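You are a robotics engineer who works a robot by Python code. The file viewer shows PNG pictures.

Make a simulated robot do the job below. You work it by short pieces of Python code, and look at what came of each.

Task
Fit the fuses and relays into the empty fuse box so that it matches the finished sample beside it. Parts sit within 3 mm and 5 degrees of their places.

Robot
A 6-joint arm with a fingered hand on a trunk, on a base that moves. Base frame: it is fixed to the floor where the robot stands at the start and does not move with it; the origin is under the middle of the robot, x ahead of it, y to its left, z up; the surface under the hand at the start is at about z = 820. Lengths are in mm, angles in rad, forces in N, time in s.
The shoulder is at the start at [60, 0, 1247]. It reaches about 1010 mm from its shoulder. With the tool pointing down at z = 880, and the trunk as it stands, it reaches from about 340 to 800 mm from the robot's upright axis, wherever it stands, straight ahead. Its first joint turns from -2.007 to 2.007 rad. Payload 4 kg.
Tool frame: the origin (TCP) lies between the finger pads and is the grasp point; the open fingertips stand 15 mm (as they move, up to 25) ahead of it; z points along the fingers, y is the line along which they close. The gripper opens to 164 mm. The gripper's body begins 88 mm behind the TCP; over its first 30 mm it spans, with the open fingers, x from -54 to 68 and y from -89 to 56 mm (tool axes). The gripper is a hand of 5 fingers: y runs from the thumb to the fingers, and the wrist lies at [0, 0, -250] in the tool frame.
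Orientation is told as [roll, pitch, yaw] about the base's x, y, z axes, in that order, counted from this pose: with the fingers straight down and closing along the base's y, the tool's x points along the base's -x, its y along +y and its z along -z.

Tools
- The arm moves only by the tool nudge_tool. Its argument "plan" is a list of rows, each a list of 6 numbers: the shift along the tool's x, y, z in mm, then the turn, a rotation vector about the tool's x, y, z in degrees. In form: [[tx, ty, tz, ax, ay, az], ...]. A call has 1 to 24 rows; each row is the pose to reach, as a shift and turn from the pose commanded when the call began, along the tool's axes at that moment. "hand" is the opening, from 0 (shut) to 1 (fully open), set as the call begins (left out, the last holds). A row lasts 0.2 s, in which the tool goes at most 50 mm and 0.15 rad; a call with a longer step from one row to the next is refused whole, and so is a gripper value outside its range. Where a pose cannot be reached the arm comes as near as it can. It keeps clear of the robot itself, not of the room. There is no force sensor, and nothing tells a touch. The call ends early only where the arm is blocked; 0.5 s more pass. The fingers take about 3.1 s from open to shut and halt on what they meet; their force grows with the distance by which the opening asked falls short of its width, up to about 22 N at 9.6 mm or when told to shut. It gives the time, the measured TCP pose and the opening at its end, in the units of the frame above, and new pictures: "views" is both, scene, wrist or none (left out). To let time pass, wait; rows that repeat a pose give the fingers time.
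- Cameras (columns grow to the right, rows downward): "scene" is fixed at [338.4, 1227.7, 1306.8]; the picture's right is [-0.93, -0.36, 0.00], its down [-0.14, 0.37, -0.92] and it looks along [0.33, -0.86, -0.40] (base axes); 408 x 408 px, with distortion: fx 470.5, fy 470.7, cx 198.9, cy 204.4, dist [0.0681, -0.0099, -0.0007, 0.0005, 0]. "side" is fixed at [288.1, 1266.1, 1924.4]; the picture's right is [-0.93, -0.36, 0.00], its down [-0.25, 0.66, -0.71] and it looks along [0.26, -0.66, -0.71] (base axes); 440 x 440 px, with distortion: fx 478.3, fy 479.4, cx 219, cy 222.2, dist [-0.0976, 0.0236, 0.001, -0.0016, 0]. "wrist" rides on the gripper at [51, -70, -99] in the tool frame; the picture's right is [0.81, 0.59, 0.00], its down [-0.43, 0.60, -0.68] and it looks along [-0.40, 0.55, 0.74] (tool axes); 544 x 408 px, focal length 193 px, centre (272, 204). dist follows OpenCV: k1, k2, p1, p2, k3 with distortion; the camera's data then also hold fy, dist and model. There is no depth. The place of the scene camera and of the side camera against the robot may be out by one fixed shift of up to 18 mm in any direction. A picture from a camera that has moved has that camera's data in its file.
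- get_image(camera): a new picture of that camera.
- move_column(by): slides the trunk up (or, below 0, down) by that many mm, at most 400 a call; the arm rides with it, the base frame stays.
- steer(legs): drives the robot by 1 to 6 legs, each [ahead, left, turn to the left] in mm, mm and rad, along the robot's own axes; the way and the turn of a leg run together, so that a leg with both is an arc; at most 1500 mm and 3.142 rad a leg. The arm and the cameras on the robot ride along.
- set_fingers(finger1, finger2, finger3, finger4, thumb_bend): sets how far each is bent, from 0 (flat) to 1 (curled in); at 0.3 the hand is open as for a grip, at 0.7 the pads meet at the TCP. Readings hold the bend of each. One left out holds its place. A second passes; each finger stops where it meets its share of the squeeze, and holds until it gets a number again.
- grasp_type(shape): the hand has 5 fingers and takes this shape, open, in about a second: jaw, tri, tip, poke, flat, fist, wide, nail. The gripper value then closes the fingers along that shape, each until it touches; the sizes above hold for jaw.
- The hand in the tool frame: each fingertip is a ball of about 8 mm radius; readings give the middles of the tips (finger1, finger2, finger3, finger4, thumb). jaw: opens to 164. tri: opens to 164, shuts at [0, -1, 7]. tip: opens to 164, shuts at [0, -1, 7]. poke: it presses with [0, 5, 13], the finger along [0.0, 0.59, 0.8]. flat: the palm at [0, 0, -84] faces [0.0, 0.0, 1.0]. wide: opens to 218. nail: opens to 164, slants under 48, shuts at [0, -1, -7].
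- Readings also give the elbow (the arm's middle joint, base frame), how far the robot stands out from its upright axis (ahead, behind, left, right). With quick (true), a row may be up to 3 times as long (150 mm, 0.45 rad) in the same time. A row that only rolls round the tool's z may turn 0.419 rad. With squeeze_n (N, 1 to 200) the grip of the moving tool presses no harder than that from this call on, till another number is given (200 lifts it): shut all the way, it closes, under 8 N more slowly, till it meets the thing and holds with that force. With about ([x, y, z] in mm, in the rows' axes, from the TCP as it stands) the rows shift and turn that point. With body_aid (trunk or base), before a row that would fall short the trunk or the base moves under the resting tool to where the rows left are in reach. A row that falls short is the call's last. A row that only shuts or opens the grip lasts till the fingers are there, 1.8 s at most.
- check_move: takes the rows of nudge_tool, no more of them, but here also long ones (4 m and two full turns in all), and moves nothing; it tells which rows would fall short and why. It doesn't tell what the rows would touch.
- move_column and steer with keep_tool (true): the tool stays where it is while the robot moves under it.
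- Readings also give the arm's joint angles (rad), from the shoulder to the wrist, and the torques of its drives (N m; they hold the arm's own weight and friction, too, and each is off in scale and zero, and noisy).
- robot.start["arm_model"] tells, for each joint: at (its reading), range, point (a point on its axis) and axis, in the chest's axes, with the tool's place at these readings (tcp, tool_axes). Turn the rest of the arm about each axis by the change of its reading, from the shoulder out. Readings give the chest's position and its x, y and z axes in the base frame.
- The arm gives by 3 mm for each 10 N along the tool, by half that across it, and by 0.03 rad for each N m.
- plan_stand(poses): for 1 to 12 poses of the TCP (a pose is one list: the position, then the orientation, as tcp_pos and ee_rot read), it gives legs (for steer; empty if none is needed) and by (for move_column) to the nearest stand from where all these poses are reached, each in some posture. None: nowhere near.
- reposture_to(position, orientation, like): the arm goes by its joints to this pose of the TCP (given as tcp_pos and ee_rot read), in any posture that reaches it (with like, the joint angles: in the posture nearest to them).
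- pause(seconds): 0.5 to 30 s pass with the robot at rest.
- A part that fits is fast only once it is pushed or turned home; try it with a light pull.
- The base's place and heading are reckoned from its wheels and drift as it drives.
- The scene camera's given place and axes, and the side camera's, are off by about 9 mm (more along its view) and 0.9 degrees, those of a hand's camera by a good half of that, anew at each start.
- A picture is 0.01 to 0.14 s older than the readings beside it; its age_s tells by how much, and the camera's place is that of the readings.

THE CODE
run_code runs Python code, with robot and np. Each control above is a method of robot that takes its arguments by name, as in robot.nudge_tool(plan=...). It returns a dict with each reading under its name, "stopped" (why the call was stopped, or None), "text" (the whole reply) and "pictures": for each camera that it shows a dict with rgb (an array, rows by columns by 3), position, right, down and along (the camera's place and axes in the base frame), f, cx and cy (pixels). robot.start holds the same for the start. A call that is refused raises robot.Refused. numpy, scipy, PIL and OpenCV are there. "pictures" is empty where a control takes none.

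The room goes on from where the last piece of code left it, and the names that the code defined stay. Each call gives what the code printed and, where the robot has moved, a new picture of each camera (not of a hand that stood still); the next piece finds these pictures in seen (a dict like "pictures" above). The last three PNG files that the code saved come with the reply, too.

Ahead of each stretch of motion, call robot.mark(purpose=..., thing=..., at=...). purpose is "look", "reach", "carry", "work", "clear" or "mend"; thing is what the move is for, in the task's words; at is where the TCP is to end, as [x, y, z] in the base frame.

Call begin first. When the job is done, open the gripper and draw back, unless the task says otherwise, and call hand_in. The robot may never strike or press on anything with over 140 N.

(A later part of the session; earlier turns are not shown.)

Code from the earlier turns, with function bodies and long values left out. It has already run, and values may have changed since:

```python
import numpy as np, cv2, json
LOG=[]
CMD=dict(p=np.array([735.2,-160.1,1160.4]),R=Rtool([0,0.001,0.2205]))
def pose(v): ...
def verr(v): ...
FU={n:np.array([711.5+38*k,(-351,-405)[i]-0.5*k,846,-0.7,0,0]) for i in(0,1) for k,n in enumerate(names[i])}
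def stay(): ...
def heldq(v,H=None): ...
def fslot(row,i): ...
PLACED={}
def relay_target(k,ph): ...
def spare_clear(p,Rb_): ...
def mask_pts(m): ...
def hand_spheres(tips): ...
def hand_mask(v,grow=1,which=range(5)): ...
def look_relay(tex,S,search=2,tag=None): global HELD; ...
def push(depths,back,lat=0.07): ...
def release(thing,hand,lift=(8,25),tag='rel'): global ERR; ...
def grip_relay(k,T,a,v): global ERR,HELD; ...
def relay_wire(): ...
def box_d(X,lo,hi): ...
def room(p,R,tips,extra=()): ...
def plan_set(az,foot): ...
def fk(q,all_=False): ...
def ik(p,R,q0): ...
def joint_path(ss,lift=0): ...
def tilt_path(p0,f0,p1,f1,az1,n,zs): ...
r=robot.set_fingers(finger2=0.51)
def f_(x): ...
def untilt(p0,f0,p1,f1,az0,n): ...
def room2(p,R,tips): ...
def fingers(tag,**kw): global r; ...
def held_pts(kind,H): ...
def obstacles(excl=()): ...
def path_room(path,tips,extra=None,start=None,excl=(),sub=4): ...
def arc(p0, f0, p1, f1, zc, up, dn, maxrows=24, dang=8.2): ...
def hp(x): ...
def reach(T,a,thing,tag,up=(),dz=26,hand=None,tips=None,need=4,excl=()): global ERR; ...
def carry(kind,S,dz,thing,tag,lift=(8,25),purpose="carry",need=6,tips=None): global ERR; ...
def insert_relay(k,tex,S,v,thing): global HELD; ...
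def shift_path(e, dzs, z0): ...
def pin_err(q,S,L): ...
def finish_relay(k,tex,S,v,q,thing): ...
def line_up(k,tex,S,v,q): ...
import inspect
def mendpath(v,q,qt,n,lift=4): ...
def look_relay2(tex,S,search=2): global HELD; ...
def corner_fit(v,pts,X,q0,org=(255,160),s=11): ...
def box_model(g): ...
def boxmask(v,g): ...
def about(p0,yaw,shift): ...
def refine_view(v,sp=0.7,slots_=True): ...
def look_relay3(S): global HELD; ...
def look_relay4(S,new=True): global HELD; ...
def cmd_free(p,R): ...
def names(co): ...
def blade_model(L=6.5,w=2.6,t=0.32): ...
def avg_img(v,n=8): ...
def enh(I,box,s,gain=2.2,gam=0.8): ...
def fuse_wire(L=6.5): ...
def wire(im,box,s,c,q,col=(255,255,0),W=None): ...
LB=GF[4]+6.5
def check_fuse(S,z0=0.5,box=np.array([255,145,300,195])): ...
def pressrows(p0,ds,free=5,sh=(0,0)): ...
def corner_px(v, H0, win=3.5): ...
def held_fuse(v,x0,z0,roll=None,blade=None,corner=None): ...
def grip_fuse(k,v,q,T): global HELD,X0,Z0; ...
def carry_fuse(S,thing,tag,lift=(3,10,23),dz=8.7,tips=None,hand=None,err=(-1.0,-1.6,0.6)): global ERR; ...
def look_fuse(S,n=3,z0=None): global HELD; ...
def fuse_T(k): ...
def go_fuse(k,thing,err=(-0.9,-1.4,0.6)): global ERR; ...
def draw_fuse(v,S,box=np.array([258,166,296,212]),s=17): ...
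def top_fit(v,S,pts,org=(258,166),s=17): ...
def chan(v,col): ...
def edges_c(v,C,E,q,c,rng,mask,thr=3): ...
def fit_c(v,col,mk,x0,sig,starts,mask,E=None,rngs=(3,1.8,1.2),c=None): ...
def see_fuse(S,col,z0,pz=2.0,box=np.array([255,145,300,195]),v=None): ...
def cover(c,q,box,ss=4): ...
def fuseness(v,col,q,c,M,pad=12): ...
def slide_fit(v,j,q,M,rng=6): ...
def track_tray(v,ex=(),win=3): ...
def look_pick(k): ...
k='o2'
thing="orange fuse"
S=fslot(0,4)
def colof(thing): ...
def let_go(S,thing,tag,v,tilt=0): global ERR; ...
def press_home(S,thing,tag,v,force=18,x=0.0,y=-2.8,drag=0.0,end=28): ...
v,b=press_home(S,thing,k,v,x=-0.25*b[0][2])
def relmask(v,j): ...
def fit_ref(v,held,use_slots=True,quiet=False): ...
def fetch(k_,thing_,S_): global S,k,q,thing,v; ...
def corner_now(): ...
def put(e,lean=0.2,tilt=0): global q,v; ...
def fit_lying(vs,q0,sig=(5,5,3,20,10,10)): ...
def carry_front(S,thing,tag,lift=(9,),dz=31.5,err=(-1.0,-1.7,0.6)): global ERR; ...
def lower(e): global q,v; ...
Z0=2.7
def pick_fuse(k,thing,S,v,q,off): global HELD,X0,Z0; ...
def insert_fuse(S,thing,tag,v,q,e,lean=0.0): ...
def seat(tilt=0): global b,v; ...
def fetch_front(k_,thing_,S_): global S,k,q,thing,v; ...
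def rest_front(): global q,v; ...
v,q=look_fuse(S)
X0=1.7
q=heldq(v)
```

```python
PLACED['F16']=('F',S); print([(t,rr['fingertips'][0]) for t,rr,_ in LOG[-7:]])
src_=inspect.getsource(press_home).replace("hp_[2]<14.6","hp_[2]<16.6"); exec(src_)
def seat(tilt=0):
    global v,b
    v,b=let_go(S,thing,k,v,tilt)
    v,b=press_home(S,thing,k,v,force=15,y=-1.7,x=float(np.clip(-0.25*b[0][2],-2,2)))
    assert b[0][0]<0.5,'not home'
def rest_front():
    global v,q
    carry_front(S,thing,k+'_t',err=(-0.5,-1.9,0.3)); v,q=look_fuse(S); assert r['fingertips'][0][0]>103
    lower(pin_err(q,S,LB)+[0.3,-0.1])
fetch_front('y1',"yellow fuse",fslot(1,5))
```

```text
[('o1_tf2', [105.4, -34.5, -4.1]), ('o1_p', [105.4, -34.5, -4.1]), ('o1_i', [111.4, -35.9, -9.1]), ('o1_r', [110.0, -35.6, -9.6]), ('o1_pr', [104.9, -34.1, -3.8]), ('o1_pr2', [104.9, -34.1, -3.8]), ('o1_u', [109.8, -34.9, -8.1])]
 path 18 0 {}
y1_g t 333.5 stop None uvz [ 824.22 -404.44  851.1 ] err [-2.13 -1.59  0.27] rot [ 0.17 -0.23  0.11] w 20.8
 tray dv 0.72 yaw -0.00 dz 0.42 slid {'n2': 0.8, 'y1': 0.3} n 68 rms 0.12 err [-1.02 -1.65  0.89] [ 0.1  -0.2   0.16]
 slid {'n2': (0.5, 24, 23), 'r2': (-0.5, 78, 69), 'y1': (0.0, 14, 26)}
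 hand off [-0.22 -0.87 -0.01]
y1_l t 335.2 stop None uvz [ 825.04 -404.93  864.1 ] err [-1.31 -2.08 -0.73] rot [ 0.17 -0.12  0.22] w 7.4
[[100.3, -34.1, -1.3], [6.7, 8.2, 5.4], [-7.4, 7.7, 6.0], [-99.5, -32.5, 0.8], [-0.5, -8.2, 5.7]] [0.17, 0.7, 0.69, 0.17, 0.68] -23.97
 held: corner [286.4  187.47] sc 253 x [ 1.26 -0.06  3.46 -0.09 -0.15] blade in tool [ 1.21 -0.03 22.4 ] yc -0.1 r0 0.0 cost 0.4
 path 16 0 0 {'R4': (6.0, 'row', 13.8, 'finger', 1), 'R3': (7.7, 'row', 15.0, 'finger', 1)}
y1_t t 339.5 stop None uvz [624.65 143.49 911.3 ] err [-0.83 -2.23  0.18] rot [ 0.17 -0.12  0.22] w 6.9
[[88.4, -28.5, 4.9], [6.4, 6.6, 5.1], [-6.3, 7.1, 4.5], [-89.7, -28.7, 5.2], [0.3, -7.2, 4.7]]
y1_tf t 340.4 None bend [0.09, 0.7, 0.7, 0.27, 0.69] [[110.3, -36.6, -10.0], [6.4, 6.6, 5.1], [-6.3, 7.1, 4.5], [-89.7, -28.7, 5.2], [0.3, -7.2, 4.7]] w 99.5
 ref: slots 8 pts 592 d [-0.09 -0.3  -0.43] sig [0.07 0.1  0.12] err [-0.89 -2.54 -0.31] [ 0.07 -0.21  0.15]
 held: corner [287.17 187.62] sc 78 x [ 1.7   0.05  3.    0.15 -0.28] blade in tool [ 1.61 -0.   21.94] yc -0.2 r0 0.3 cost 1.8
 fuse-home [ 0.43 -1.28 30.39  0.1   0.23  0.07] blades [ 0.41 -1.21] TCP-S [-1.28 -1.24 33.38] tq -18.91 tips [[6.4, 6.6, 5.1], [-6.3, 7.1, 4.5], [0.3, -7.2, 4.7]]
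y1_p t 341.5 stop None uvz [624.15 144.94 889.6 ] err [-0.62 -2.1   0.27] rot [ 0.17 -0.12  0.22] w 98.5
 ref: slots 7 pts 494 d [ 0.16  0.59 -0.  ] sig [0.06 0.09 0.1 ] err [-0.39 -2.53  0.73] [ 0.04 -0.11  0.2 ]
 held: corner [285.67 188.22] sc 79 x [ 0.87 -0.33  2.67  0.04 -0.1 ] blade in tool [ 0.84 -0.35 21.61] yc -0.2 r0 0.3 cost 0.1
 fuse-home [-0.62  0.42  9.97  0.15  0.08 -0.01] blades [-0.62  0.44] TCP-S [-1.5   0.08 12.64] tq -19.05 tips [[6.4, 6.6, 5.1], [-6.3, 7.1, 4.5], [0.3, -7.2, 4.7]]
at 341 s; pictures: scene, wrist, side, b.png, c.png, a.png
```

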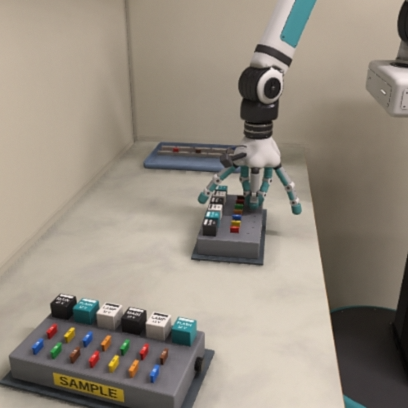

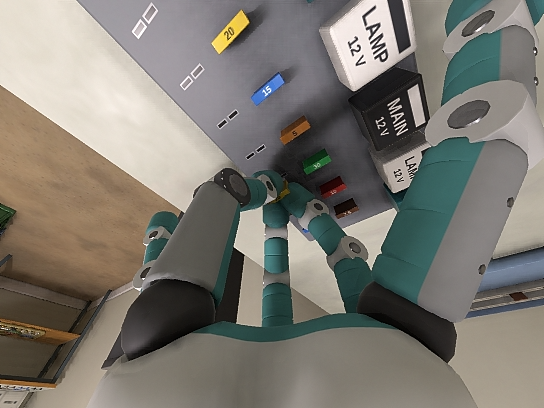

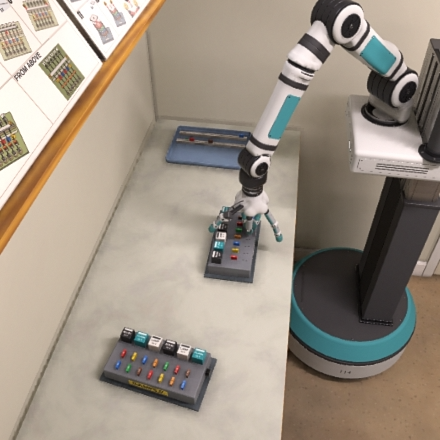

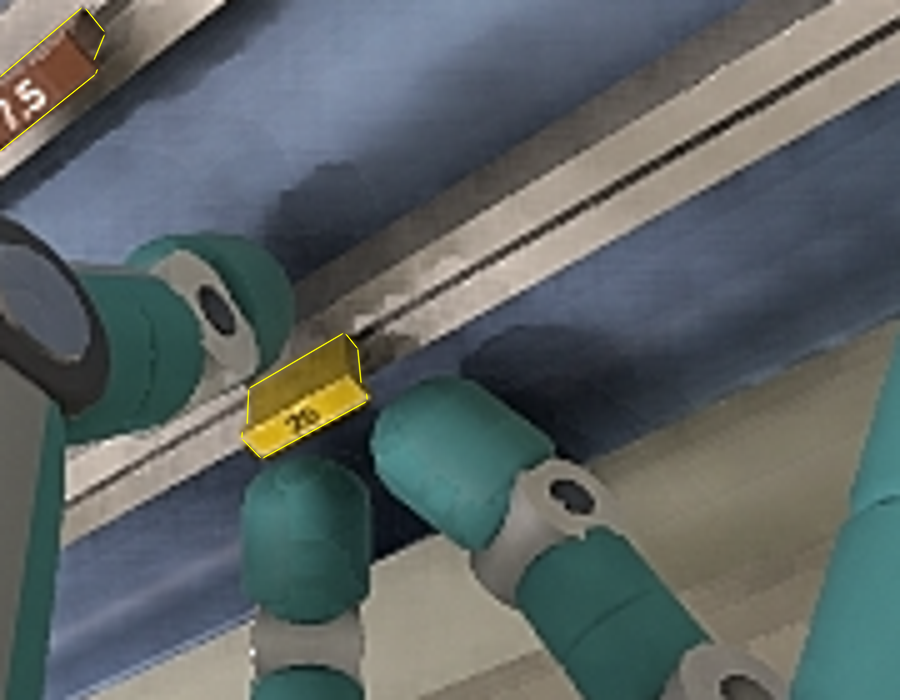

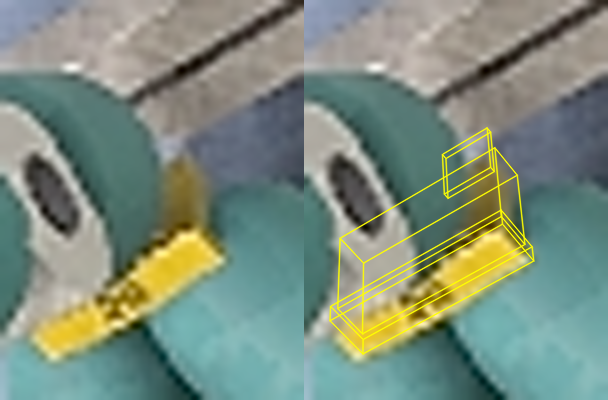

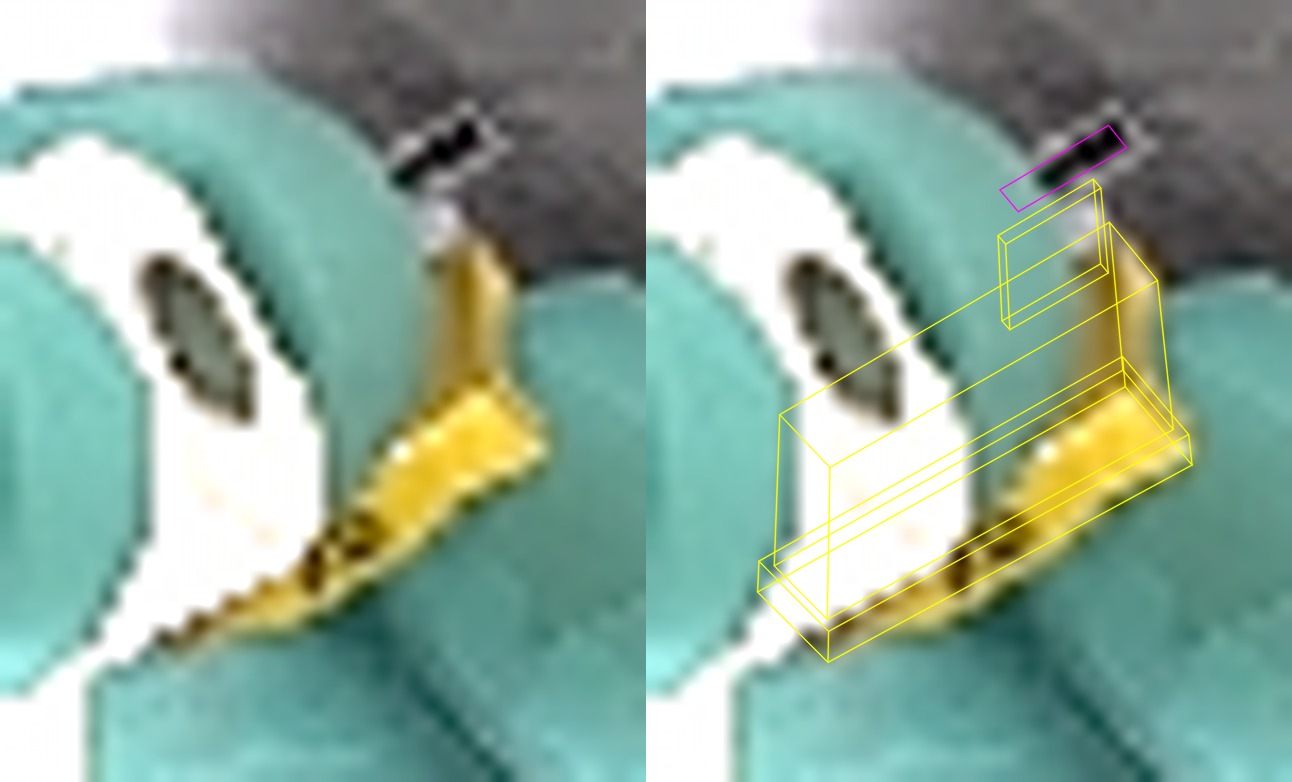

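```python
put([-0.3,0.45],lean=0.1,tilt=10)
```

```text
y1_i t 343.0 stop None uvz [624.67 145.44 880.  ] err [ 0.29 -0.85  3.44] rot [ 0.17 -0.34  0.11] w 98.5
 ref: slots 4 pts 458 d [-0.37 -0.92  0.3 ] sig [0.05 0.09 0.09] err [-0.3  -2.    3.83] [ 0.1  -0.31  0.14]
 held: corner [286.79 188.5 ] sc 106 x [ 1.46 -0.07  2.12  0.15 -0.24] blade in tool [ 1.38 -0.12 21.06] yc -0.2 r0 0.3 cost 0.9
 fuse-home [-0.32 -0.07  0.86  0.09  0.25 -0.07] blades [-0.29  0.01] TCP-S [-1.79 -0.14  2.97] tq -14.81 tips [[6.4, 6.6, 5.1], [-6.3, 7.1, 4.5], [0.3, -7.2, 4.7]]
 corner moved [0.98 0.33]
y1_r t 344.2 stop None uvz [623.84 141.73 900.3 ] err [-0.25 -2.6  -0.73] rot [0.06 0.09 0.07] w 15.5
 ref: slots 8 pts 617 d [-0.83  0.2   0.37] sig [0.07 0.07 0.11] err [-1.64 -2.85 -0.32] [-0.    0.18  0.09]
 proud 1.99 roll 2.6 pitch -2.6 [-0.11  0.05] sig [0.76 1.69 2.95] score 9.2 TCP-S [-3.42 -2.95 23.28]
y1_pr t 346.7 stop None uvz [625.52 146.48 890.  ] err [ 1.97  2.64 12.95] rot [ 0.45 -0.66  0.08] w 0.0
 ref: slots 8 pts 582 d [-0.24 -0.49 -0.85] sig [0.06 0.07 0.1 ] err [ 1.28  1.68 12.43] [ 0.41 -0.61  0.13]
 pressed: TCP-S [-1.05  1.09 12.05] thumb over top 7.2 tq -3.71 [[4.7, 9.0, 11.0], [-5.7, 8.8, 8.2], [0.4, -1.2, 4.9]]
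y1_u t 347.8 stop None uvz [623.95 144.06 908.2 ] err [-1.47 -1.5   2.45] rot [-0.11  0.26  0.1 ] w 14.7
 ref: slots 8 pts 619 d [ 0.57 -0.73 -2.03] sig [0.07 0.08 0.12] err [-0.98 -2.59  0.38] [-0.24  0.14  0.07]
 proud -0.56 roll 0.9 pitch -0.1 [-0.01  0.03] sig [0.74 1.75 3.03] score 6.9 TCP-S [-1.43 -1.44 28.7 ]
at 348 s; pictures: scene, wrist, side, c.png, a.png, b.png
```

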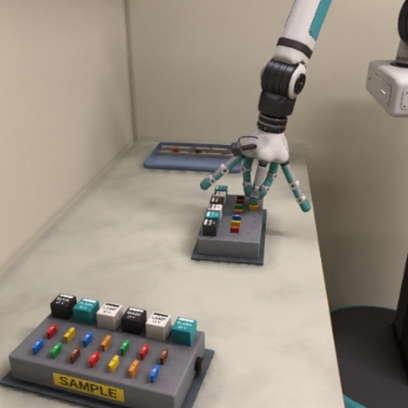

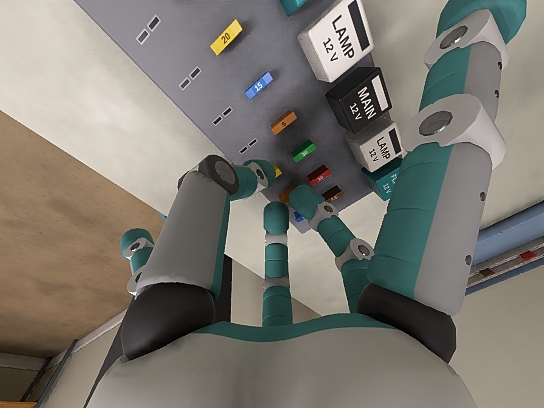

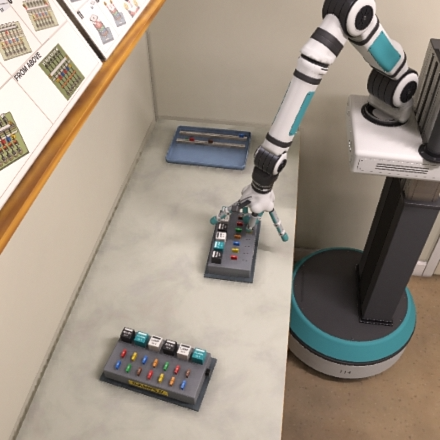

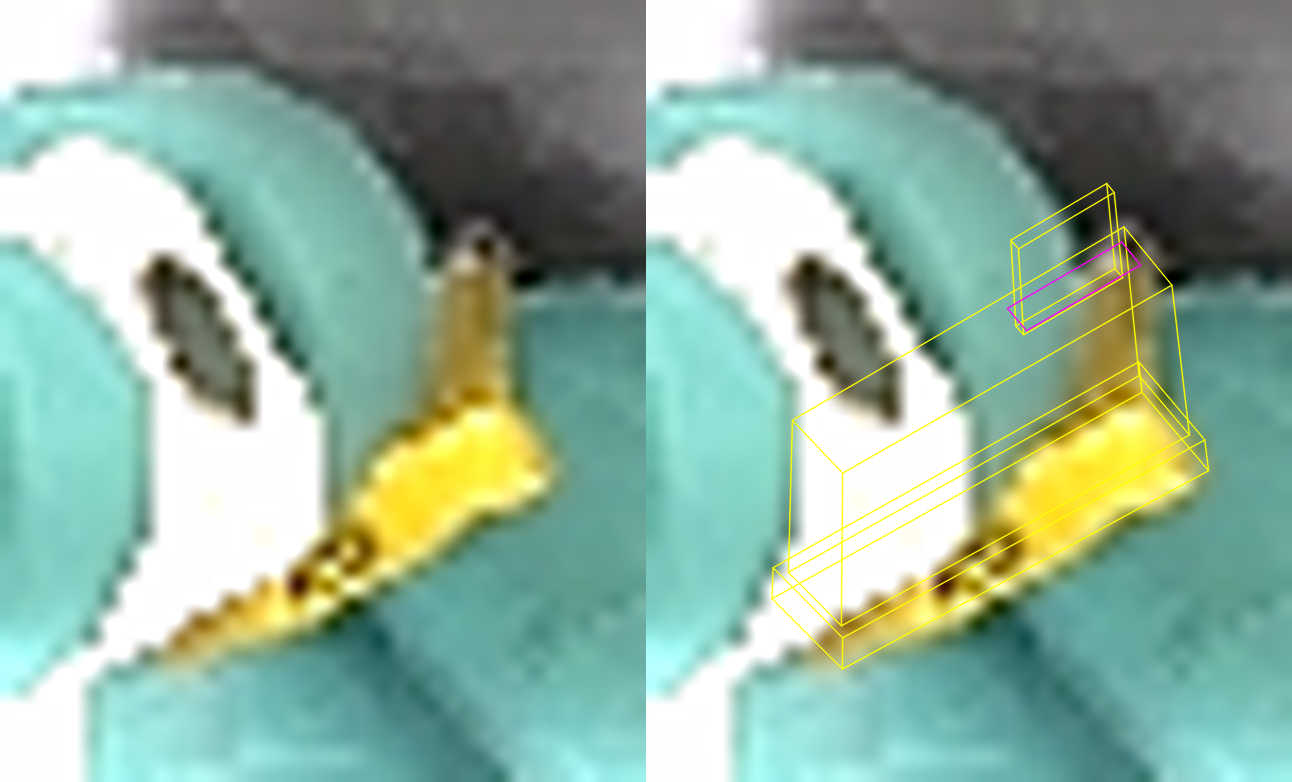

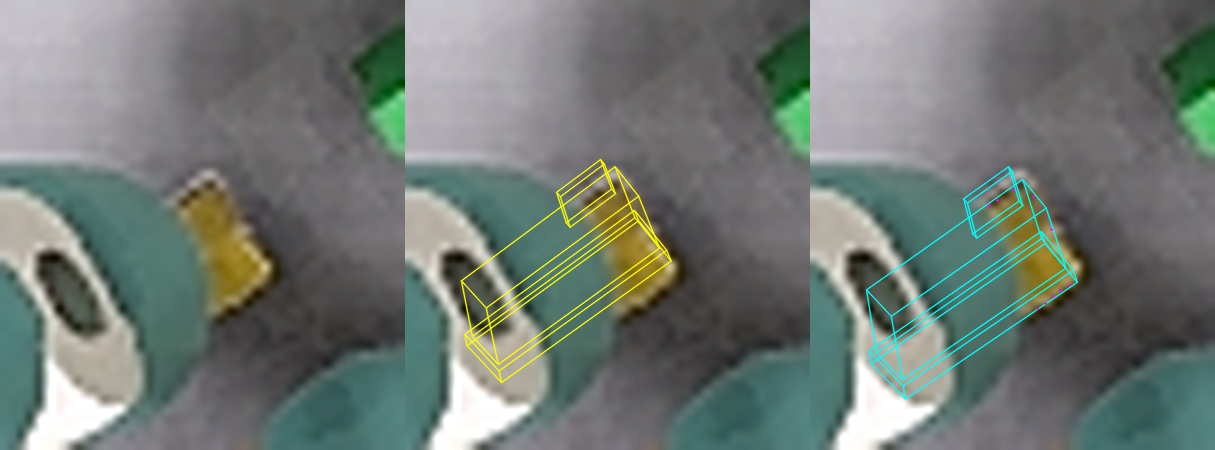

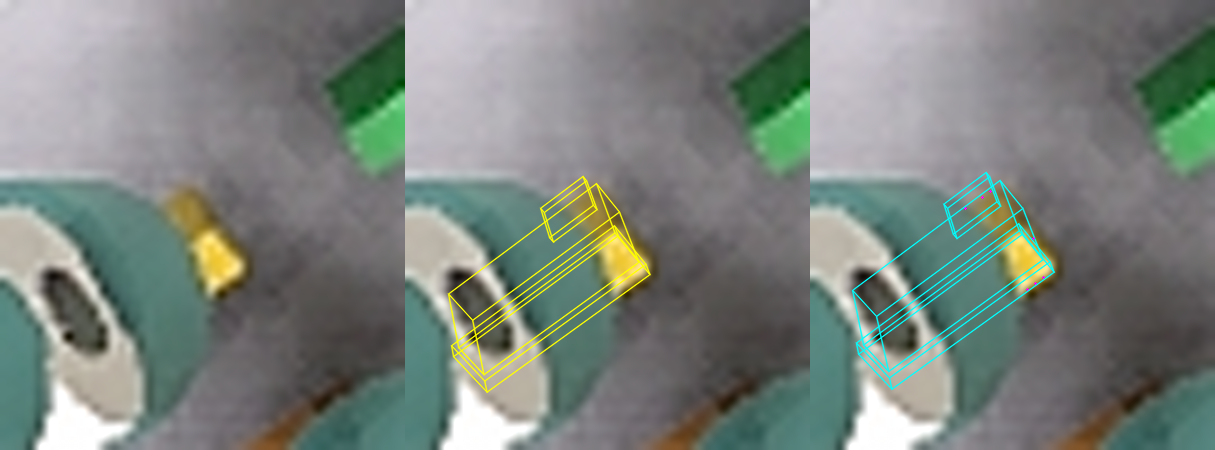

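```python
PLACED['F15']=('F',S)
fetch_front('r2',"red fuse",fslot(1,4))
```

```text
path 18 912 {'R6': (7.2, 'row', 3.8, 'finger', 5)}
r2_g t 352.7 stop None uvz [ 900.83 -350.96  851.5 ] err [-0.67 -3.08  0.67] rot [0.   0.11 0.05] w 21.9
 tray dv -1.27 yaw 0.02 dz 0.31 slid {'r2': -0.5} n 24 rms 0.14 err [-0.69 -2.91  1.85] [-0.03  0.12 -0.  ]
 slid {'r2': (-0.5, 9, 25)}
 hand off [ 0.61 -0.14  0.95]
r2_l t 354.8 stop None uvz [ 900.77 -349.41  865.3 ] err [-0.73 -1.53  0.47] rot [0.   0.11 0.05] w 5.7
[[100.7, -32.9, 0.6], [6.7, 7.0, 6.2], [-6.0, 7.4, 5.8], [-96.3, -30.9, 2.9], [0.1, -9.6, 6.4]] [0.17, 0.69, 0.69, 0.21, 0.68] -26.35
 held: corner [283.39 186.67] sc 132 x [-0.16 -1.4   4.08 -1.25  0.04] blade in tool [-0.15 -0.99 23.02] yc -1.2 r0 -1.1 cost 0.2
 path 19 6 918 {'R6': (5.4, 'row', 12.0, 'finger', 6)}
r2_t t 359.7 stop None uvz [626.51 171.56 911.3 ] err [ 0.11 -2.16 -0.78] rot [0.   0.11 0.05] w 6.3
[[99.3, -32.3, -0.1], [6.0, 6.5, 5.3], [-5.7, 6.3, 4.5], [-88.8, -28.9, 5.3], [-0.1, -8.3, 4.6]]
r2_tf t 360.6 None bend [0.12, 0.71, 0.71, 0.27, 0.68] [[104.7, -34.1, -4.3], [6.0, 6.5, 5.3], [-5.7, 6.3, 4.5], [-88.8, -28.9, 5.3], [-0.1, -8.3, 4.6]] w 93.0
 ref: slots 6 pts 526 d [-0.06 -0.65 -0.15] sig [0.06 0.07 0.1 ] err [-0.48 -2.85 -0.41] [-0.12  0.14  0.05]
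 held: corner [285.2  187.21] sc 61 x [ 0.64 -0.66  3.65  0.87 -0.12] blade in tool [ 0.6  -0.95 22.59] yc -1.0 r0 0.9 cost 0.8
 fuse-home [ 0.56 -0.9  30.59 -0.    0.75  0.26] blades [ 0.47 -0.65] TCP-S [-0.08 -1.55 34.24] tq -19.55 tips [[6.0, 6.5, 5.3], [-5.7, 6.3, 4.5], [-0.1, -8.3, 4.6]]
r2_p t 361.9 stop None uvz [625.45 172.31 890.7 ] err [-0.18 -2.16  0.61] rot [-0.06  0.11  0.05] w 95.6
 ref: slots 5 pts 452 d [-0.63  0.05 -0.73] sig [0.05 0.05 0.1 ] err [-1.29 -1.9  -0.11] [-0.1   0.1  -0.02]
 held: corner [284.6  187.66] sc 49 x [ 0.26 -0.76  3.41  0.99  0.02] blade in tool [ 0.27 -1.08 22.35] yc -1.0 r0 0.9 cost 0.1
 fuse-home [-1.4   0.9   9.14 -0.07  0.89  0.08] blades [-1.43  1.19] TCP-S [-1.67  0.15 12.55] tq -20.38 tips [[6.0, 6.5, 5.3], [-5.7, 6.3, 4.5], [-0.1, -8.3, 4.6]]
at 362 s; pictures: scene, wrist, side, b.png, c.png, a.png
```

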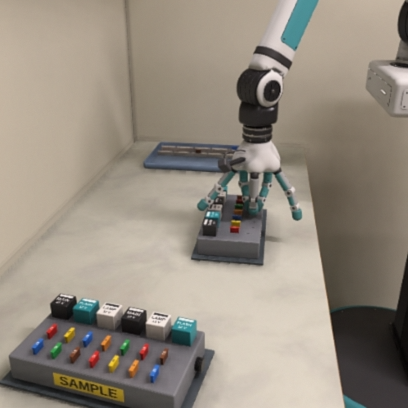

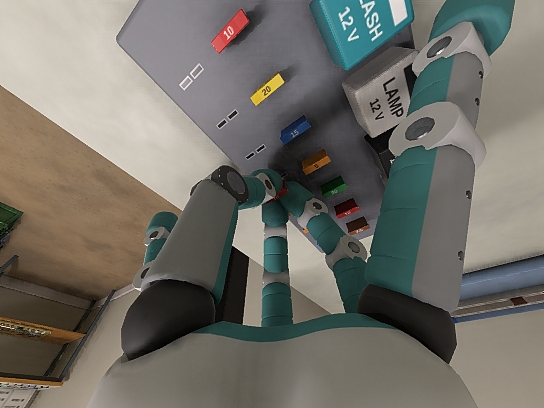

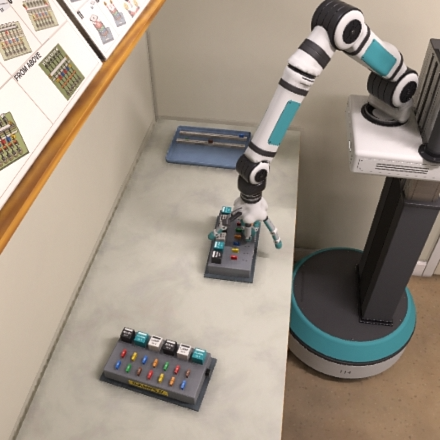

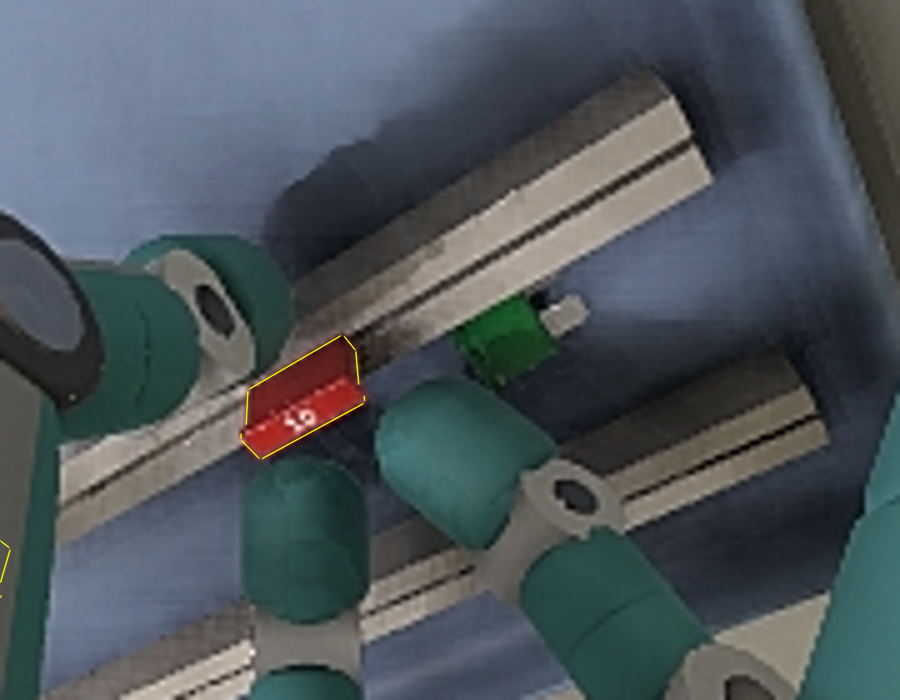

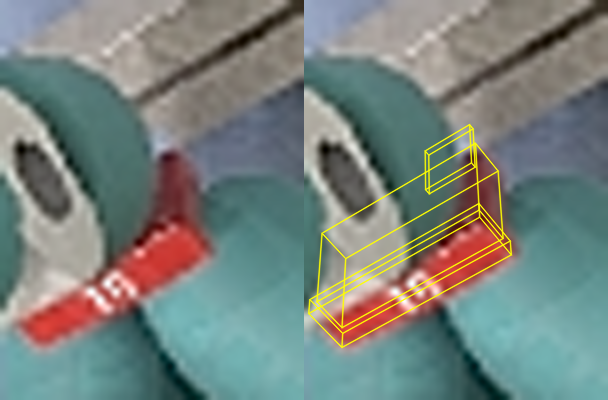

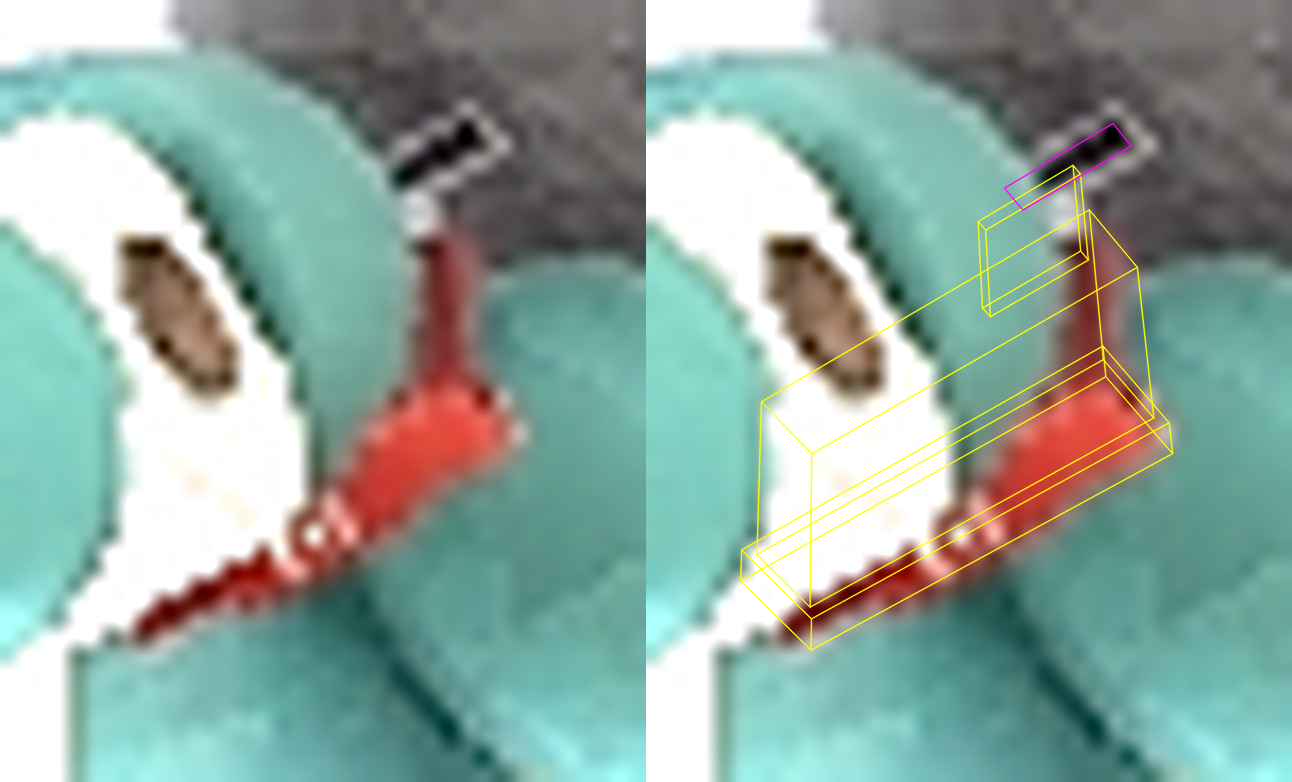

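```python
put([-1.35,0.95],lean=0.1,tilt=10)
```

```text
r2_i t 363.6 stop None uvz [625.27 171.94 880.4 ] err [-1.03 -1.28  2.26] rot [0.   0.06 0.05] w 96.2
 ref: slots 3 pts 472 d [-0.13 -0.85  0.2 ] sig [0.05 0.04 0.1 ] err [-0.94 -2.17  3.4 ] [ 0.01  0.08 -0.06]
 held: corner [284.44 187.21] sc 70 x [ 0.52 -1.45  2.92  1.52 -0.16] blade in tool [ 0.47 -1.95 21.85] yc -1.6 r0 1.6 cost 0.5
 fuse-home [-0.11  0.07  1.2  -0.11  1.53  0.23] blades [-0.19  0.58] TCP-S [-0.64 -1.38  4.11] tq -16.71 tips [[7.0, 4.9, 5.0], [-4.1, 5.2, 5.3], [-0.1, -8.3, 4.6]]
 corner moved [-0.2 -0.4]
r2_r t 364.8 stop None uvz [623.55 170.69 902.2 ] err [-0.67 -1.63  1.17] rot [ 0.06 -0.03 -0.05] w 16.7
 ref: slots 6 pts 593 d [-0.7  -0.35 -0.91] sig [0.06 0.06 0.11] err [-1.32 -2.08  0.53] [ 0.03 -0.01 -0.09]
 proud 3.21 roll 2.0 pitch 1.4 [-0.03 -0.02] sig [0.79 1.68 1.96] score 13.0 TCP-S [-3.1  -2.18 24.13]
r2_pr t 367.1 stop None uvz [623.31 172.38 890.5 ] err [ 1.    1.31 14.3 ] rot [ 0.73 -0.66 -0.04] w 0.0
 ref: slots 6 pts 546 d [-0.76  0.16 -0.63] sig [0.06 0.06 0.11] err [-0.05  1.99 13.49] [ 0.68 -0.64 -0.05]
 pressed: TCP-S [-3.74  0.64 12.26] thumb over top 7.0 tq -2.93 [[5.6, 8.2, 9.4], [-5.8, 9.2, 8.8], [-0.4, -1.4, 5.3]]
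r2_u t 368.2 stop None uvz [623.58 170.37 906.6 ] err [-0.6  -2.42  1.7 ] rot [-0.05  0.15 -0.12] w 15.9
 ref: slots 6 pts 607 d [-0.76 -0.05 -0.92] sig [0.06 0.07 0.1 ] err [-1.11 -2.51  0.64] [-0.08  0.11 -0.08]
 proud -0.25 roll 1.0 pitch 0.7 [0.05 0.01] sig [0.71 1.49 4.18] score 10.8 TCP-S [-2.93 -2.13 28.11]
at 368 s; pictures: scene, wrist, side, c.png, a.png, b.png
```

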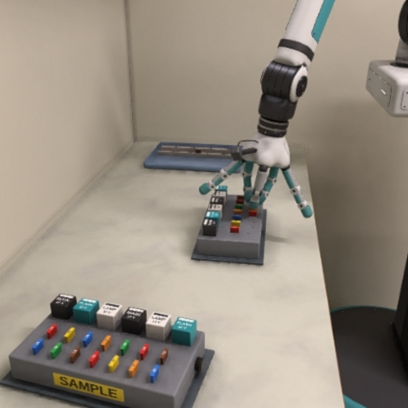

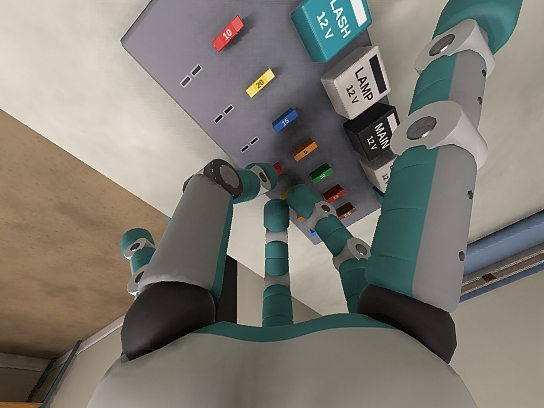

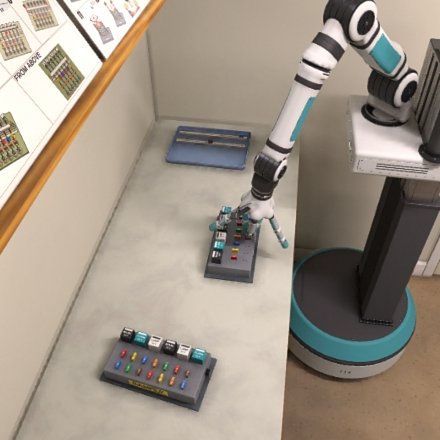

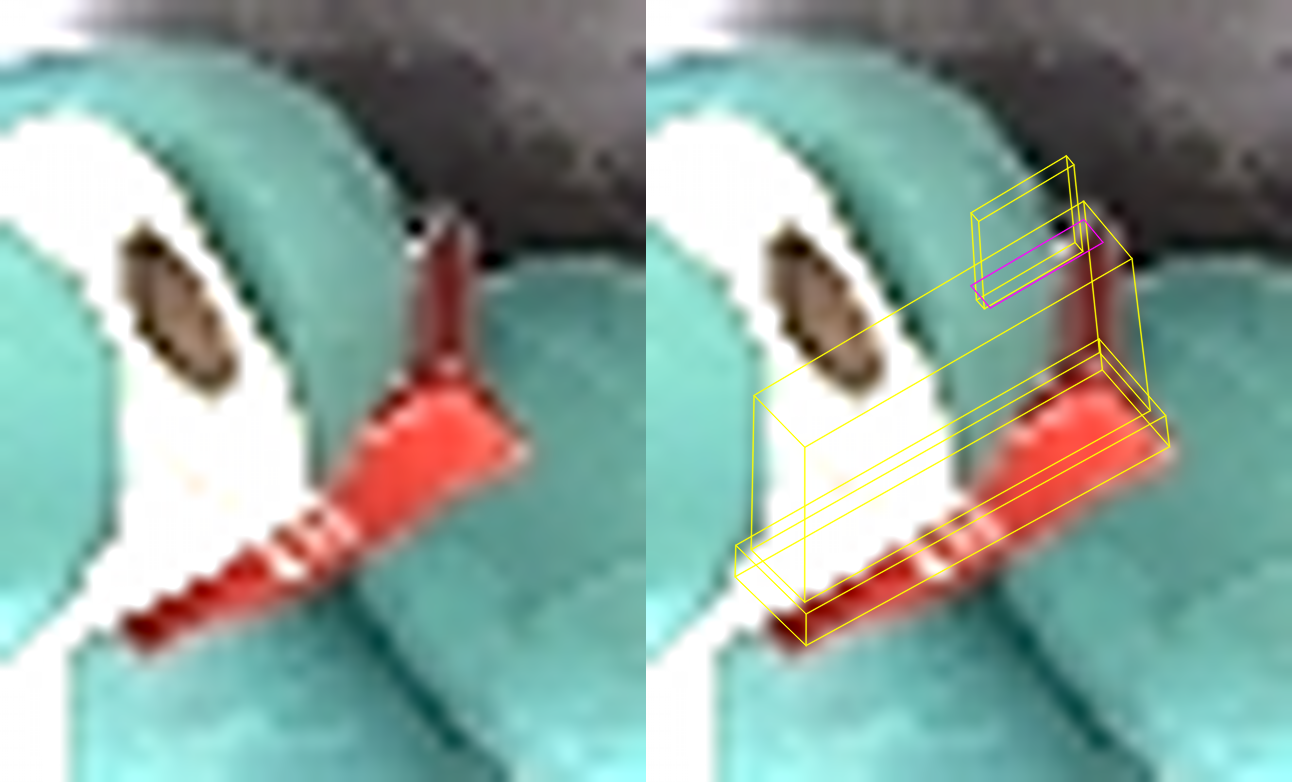

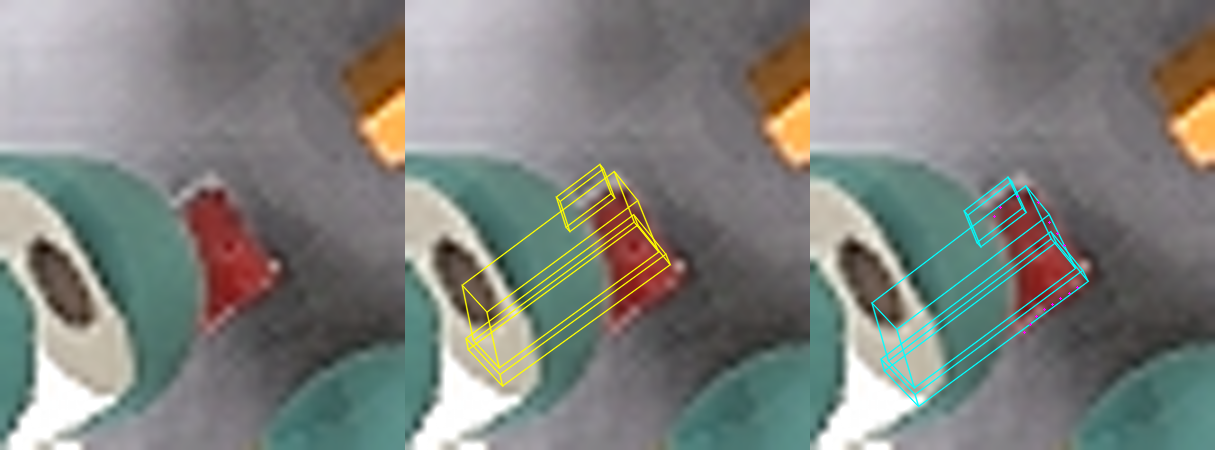

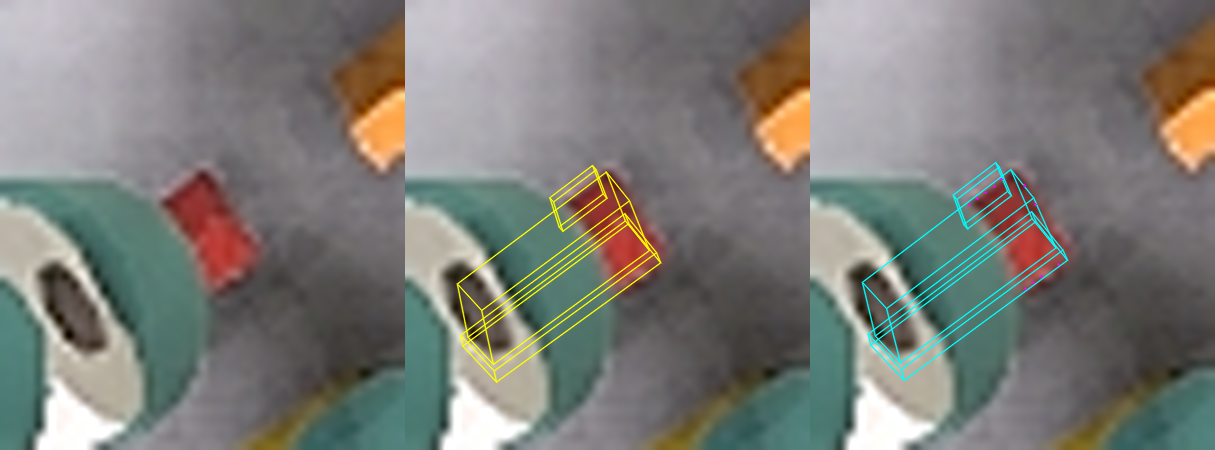

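```python
PLACED['F14']=('F',S)
import inspect
print(sorted(PLACED.keys()))
print({k:np.round(v,1).tolist() for k,v in FU.items()})
```

```text
['F01', 'F02', 'F03', 'F04', 'F05', 'F06', 'F07', 'F14', 'F15', 'F16', 'F17', 'R1', 'R2', 'R3', 'R4', 'R5', 'R6']
{'n2': [827.0, -348.7, 847.4, -0.6, 0.0, 0.0], 'b1': [712.3, -402.6, 847.4, -0.6, 0.0, 0.0]}
at 368 s; pictures: none, as the robot has not moved
```

```python
fetch_front('n2',"brown fuse",fslot(1,3))
```

```text
path 18 0 {'F17': (7.3, 'row', 2.8, 'finger', 3), 'F07': (6.9, 'row', 3.5, 'finger', 5), 'R6': (6.5, 'row', 4.5, 'finger', 5)}
n2_g t 372.8 stop None uvz [ 826.97 -351.36  852.  ] err [-0.08 -2.91  1.17] rot [ 0.11 -0.06 -0.12] w 20.3
 tray dv 1.08 yaw 0.01 dz 0.27 slid {} n 29 rms 0.09 err [-0.41 -1.73  1.81] [ 0.01 -0.05 -0.15]
 slid {'n2': (0.5, 11, 22)}
 hand off [-0.11 -1.31  0.91]
n2_g2 t 373.3 stop None uvz [ 825.69 -349.74  850.6 ] err [-1.46 -2.47  0.41] rot [ 0.11 -0.   -0.12] w 20.3
 tray dv -0.37 yaw 0.00 dz 0.25 slid {'n2': -1.4} n 28 rms 0.11 err [-1.78 -2.21  1.36] [ 0.09  0.02 -0.17]
 slid {'n2': (-1.0, 17, 26)}
 hand off [-0.38 -0.25 -0.18]
n2_l t 375.0 stop None uvz [ 824.86 -349.35  863.9 ] err [-2.29 -2.08 -0.29] rot [ 0.11 -0.06 -0.12] w 6.7
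[[102.3, -33.0, -2.1], [7.2, 8.9, 6.1], [-6.7, 7.8, 6.3], [-101.3, -32.7, -1.5], [-0.2, -7.4, 5.6]] [0.16, 0.69, 0.69, 0.16, 0.69] -23.4
 held: corner [286.28 188.52] sc 77 x [ 0.94  0.38  3.12  1.46 -0.05] blade in tool [ 0.93 -0.1  22.05] yc 0.5 r0 1.7 cost 0.1
 path 16 0 0 {'R6': (4.6, 'row', 11.0, 'finger', 2), 'F07': (4.8, 'row', 11.2, 'finger', 6), 'F06': (6.8, 'row', 12.0, 'finger', 6), 'R3': (6.0, 'row', 13.5, 'finger', 1), 'R2': (6.2, 'row', 14.0, 'finger', 1)}
n2_t t 379.3 stop None uvz [625.98 199.45 911.2 ] err [ 0.42 -2.28  0.25] rot [-0.   -0.06 -0.12] w 5.6
[[89.1, -29.4, 4.9], [6.1, 7.1, 5.5], [-5.9, 6.9, 5.5], [-89.6, -28.8, 5.1], [-0.3, -7.2, 5.5]]
n2_tf t 380.2 None bend [0.1, 0.7, 0.7, 0.27, 0.69] [[109.6, -35.2, -8.1], [6.1, 7.1, 5.5], [-5.9, 6.9, 5.5], [-89.6, -28.8, 5.1], [-0.3, -7.2, 5.5]] w 98.3
 ref: slots 5 pts 667 d [-0.74 -0.03  0.22] sig [0.06 0.06 0.11] err [-0.1  -2.04  0.75] [-0.02 -0.07 -0.17]
 held: corner [285.5  189.36] sc 40 x [ 0.62 -0.15  1.95  0.14  0.21] blade in tool [ 0.69 -0.19 20.89] yc -0.1 r0 0.0 cost 0.6
 fuse-home [-0.05 -0.59 32.32 -0.23  0.12 -0.29] blades [ 0.05 -0.55] TCP-S [-0.67 -0.74 34.27] tq -20.16 tips [[6.1, 7.1, 5.5], [-5.9, 6.9, 5.5], [-0.3, -7.2, 5.5]]
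n2_p t 381.3 stop None uvz [625.19 200.96 887.1 ] err [-0.03 -1.42 -0.13] rot [-0.   -0.06 -0.12] w 101.1
 ref: slots 4 pts 634 d [-0.79 -0.21 -0.17] sig [0.05 0.04 0.1 ] err [-1.27 -1.99  0.54] [-0.05 -0.03 -0.18]
 held: corner [286.25 189.06] sc 26 x [1.03 0.05 2.13 0.31 0.11] blade in tool [ 1.07 -0.05 21.07] yc -0.1 r0 0.0 cost 0.1
 fuse-home [-1.16 -0.09  8.22 -0.23  0.26 -0.14] blades [-1.11 -0.01] TCP-S [-2.19 -0.03 10.35] tq -20.83 tips [[6.1, 7.1, 5.5], [-5.9, 6.9, 5.5], [-0.3, -7.2, 5.5]]
at 381 s; pictures: scene, wrist, side, b.png, c.png, a.png
```

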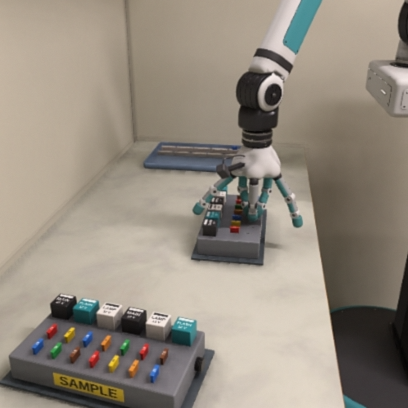

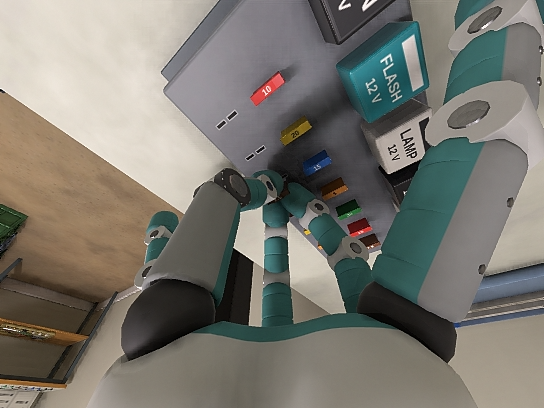

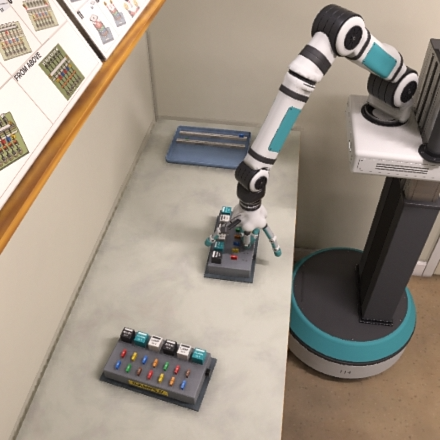

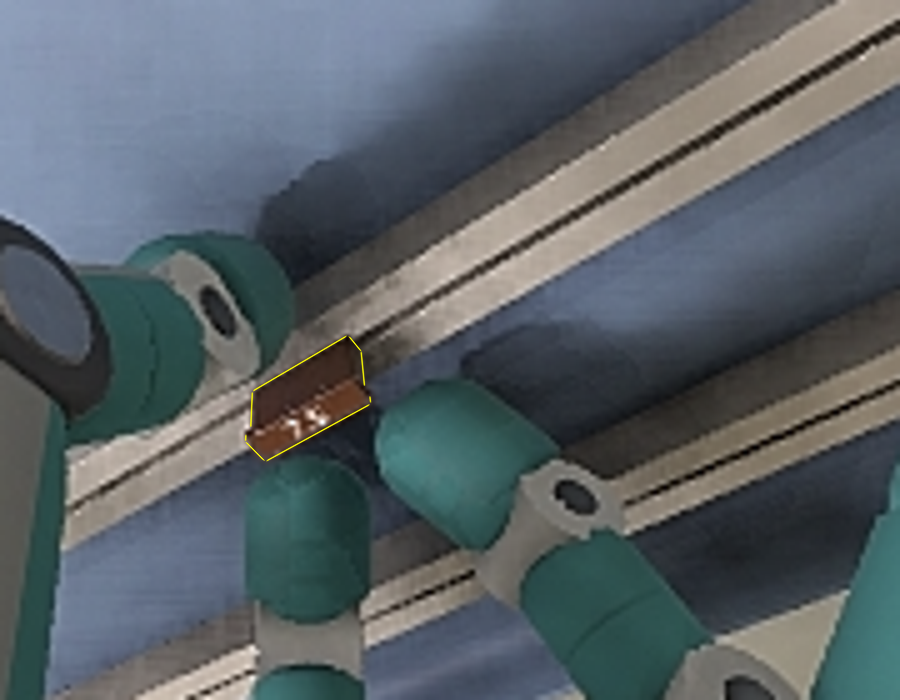

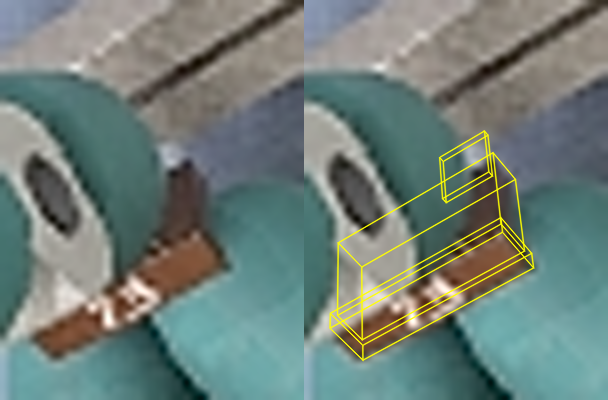

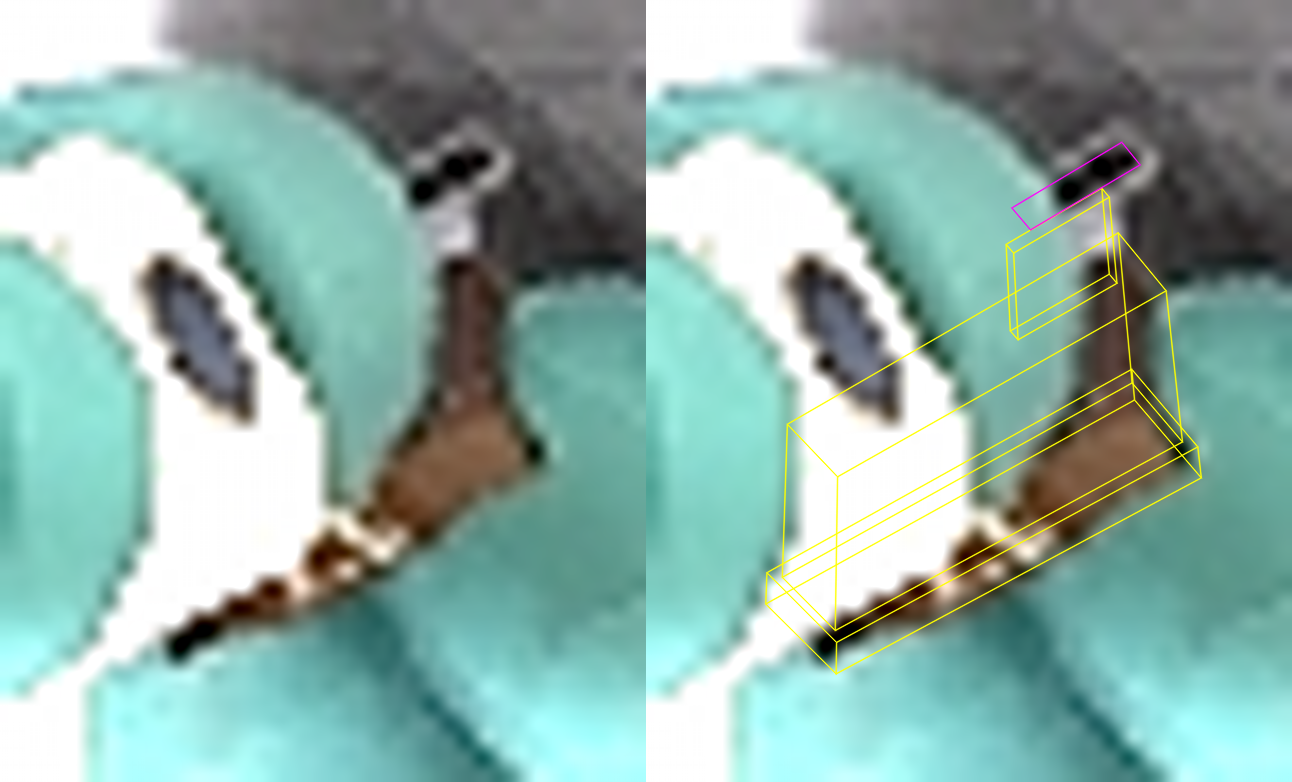

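```python
put([-0.95,0.0],lean=0.1,tilt=10)
```

```text
n2_i t 382.8 stop None uvz [624.6  199.66 880.4 ] err [-0.89 -2.42  4.19] rot [ 0.11 -0.06 -0.12] w 101.1
 ref: slots 3 pts 657 d [ 0.77  0.39 -0.  ] sig [0.04 0.04 0.1 ] err [-0.5  -2.01  4.63] [ 0.09 -0.09 -0.12]
 held: corner [285.56 189.49] sc 26 x [ 0.75 -0.32  1.45 -0.3   0.04] blade in tool [ 0.76 -0.22 20.39] yc -0.1 r0 0.0 cost 0.3
 fuse-home [-0.4  -0.03  1.97 -0.17 -0.21 -0.14] blades [-0.36 -0.1 ] TCP-S [-1.15 -0.35  3.41] tq -15.38 tips [[6.1, 7.1, 5.5], [-5.9, 6.9, 5.5], [-0.3, -7.2, 5.5]]
 corner moved [-0.6   0.44]
n2_r t 384.1 stop None uvz [623.36 197.78 901.2 ] err [-1.   -2.54  0.17] rot [ 0.17 -0.03 -0.26] w 17.4
 ref: slots 4 pts 737 d [-0.9  -0.38  0.18] sig [0.06 0.06 0.12] err [-1.81 -2.42  0.27] [ 0.12 -0.05 -0.2 ]
 proud 2.80 roll 3.3 pitch 1.8 [ 0.   -0.01] sig [0.82 1.74 4.16] score 8.8 TCP-S [-3.59 -2.52 23.87]
n2_pr t 386.5 stop None uvz [623.8  204.34 891.  ] err [ 0.98  4.95 14.54] rot [ 0.84 -0.66 -0.25] w 0.1
 ref: slots 4 pts 661 d [-0.65 -0.93  0.11] sig [0.06 0.05 0.12] err [ 0.31  3.02 14.86] [ 0.8  -0.63 -0.24]
 pressed: TCP-S [-3.01  1.99 13.89] thumb over top 9.1 tq -2.81 [[6.0, 7.6, 11.3], [-5.4, 7.5, 8.7], [0.2, -1.7, 4.8]]
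n2_u t 387.6 stop None uvz [623.08 199.28 905.1 ] err [-1.61 -1.84 -0.06] rot [ 0.    0.03 -0.34] w 20.1
 ref: slots 3 pts 713 d [-0.32 -0.32  0.37] sig [0.07 0.06 0.13] err [-2.06 -2.24  0.77] [ 0.03  0.03 -0.25]
 proud -0.32 roll 0.5 pitch 1.9 [-0.09  0.04] sig [0.65 1.24 2.65] score 16.7 TCP-S [-3.51 -1.54 28.5 ]
at 388 s; pictures: scene, wrist, side, c.png, a.png, b.png
```

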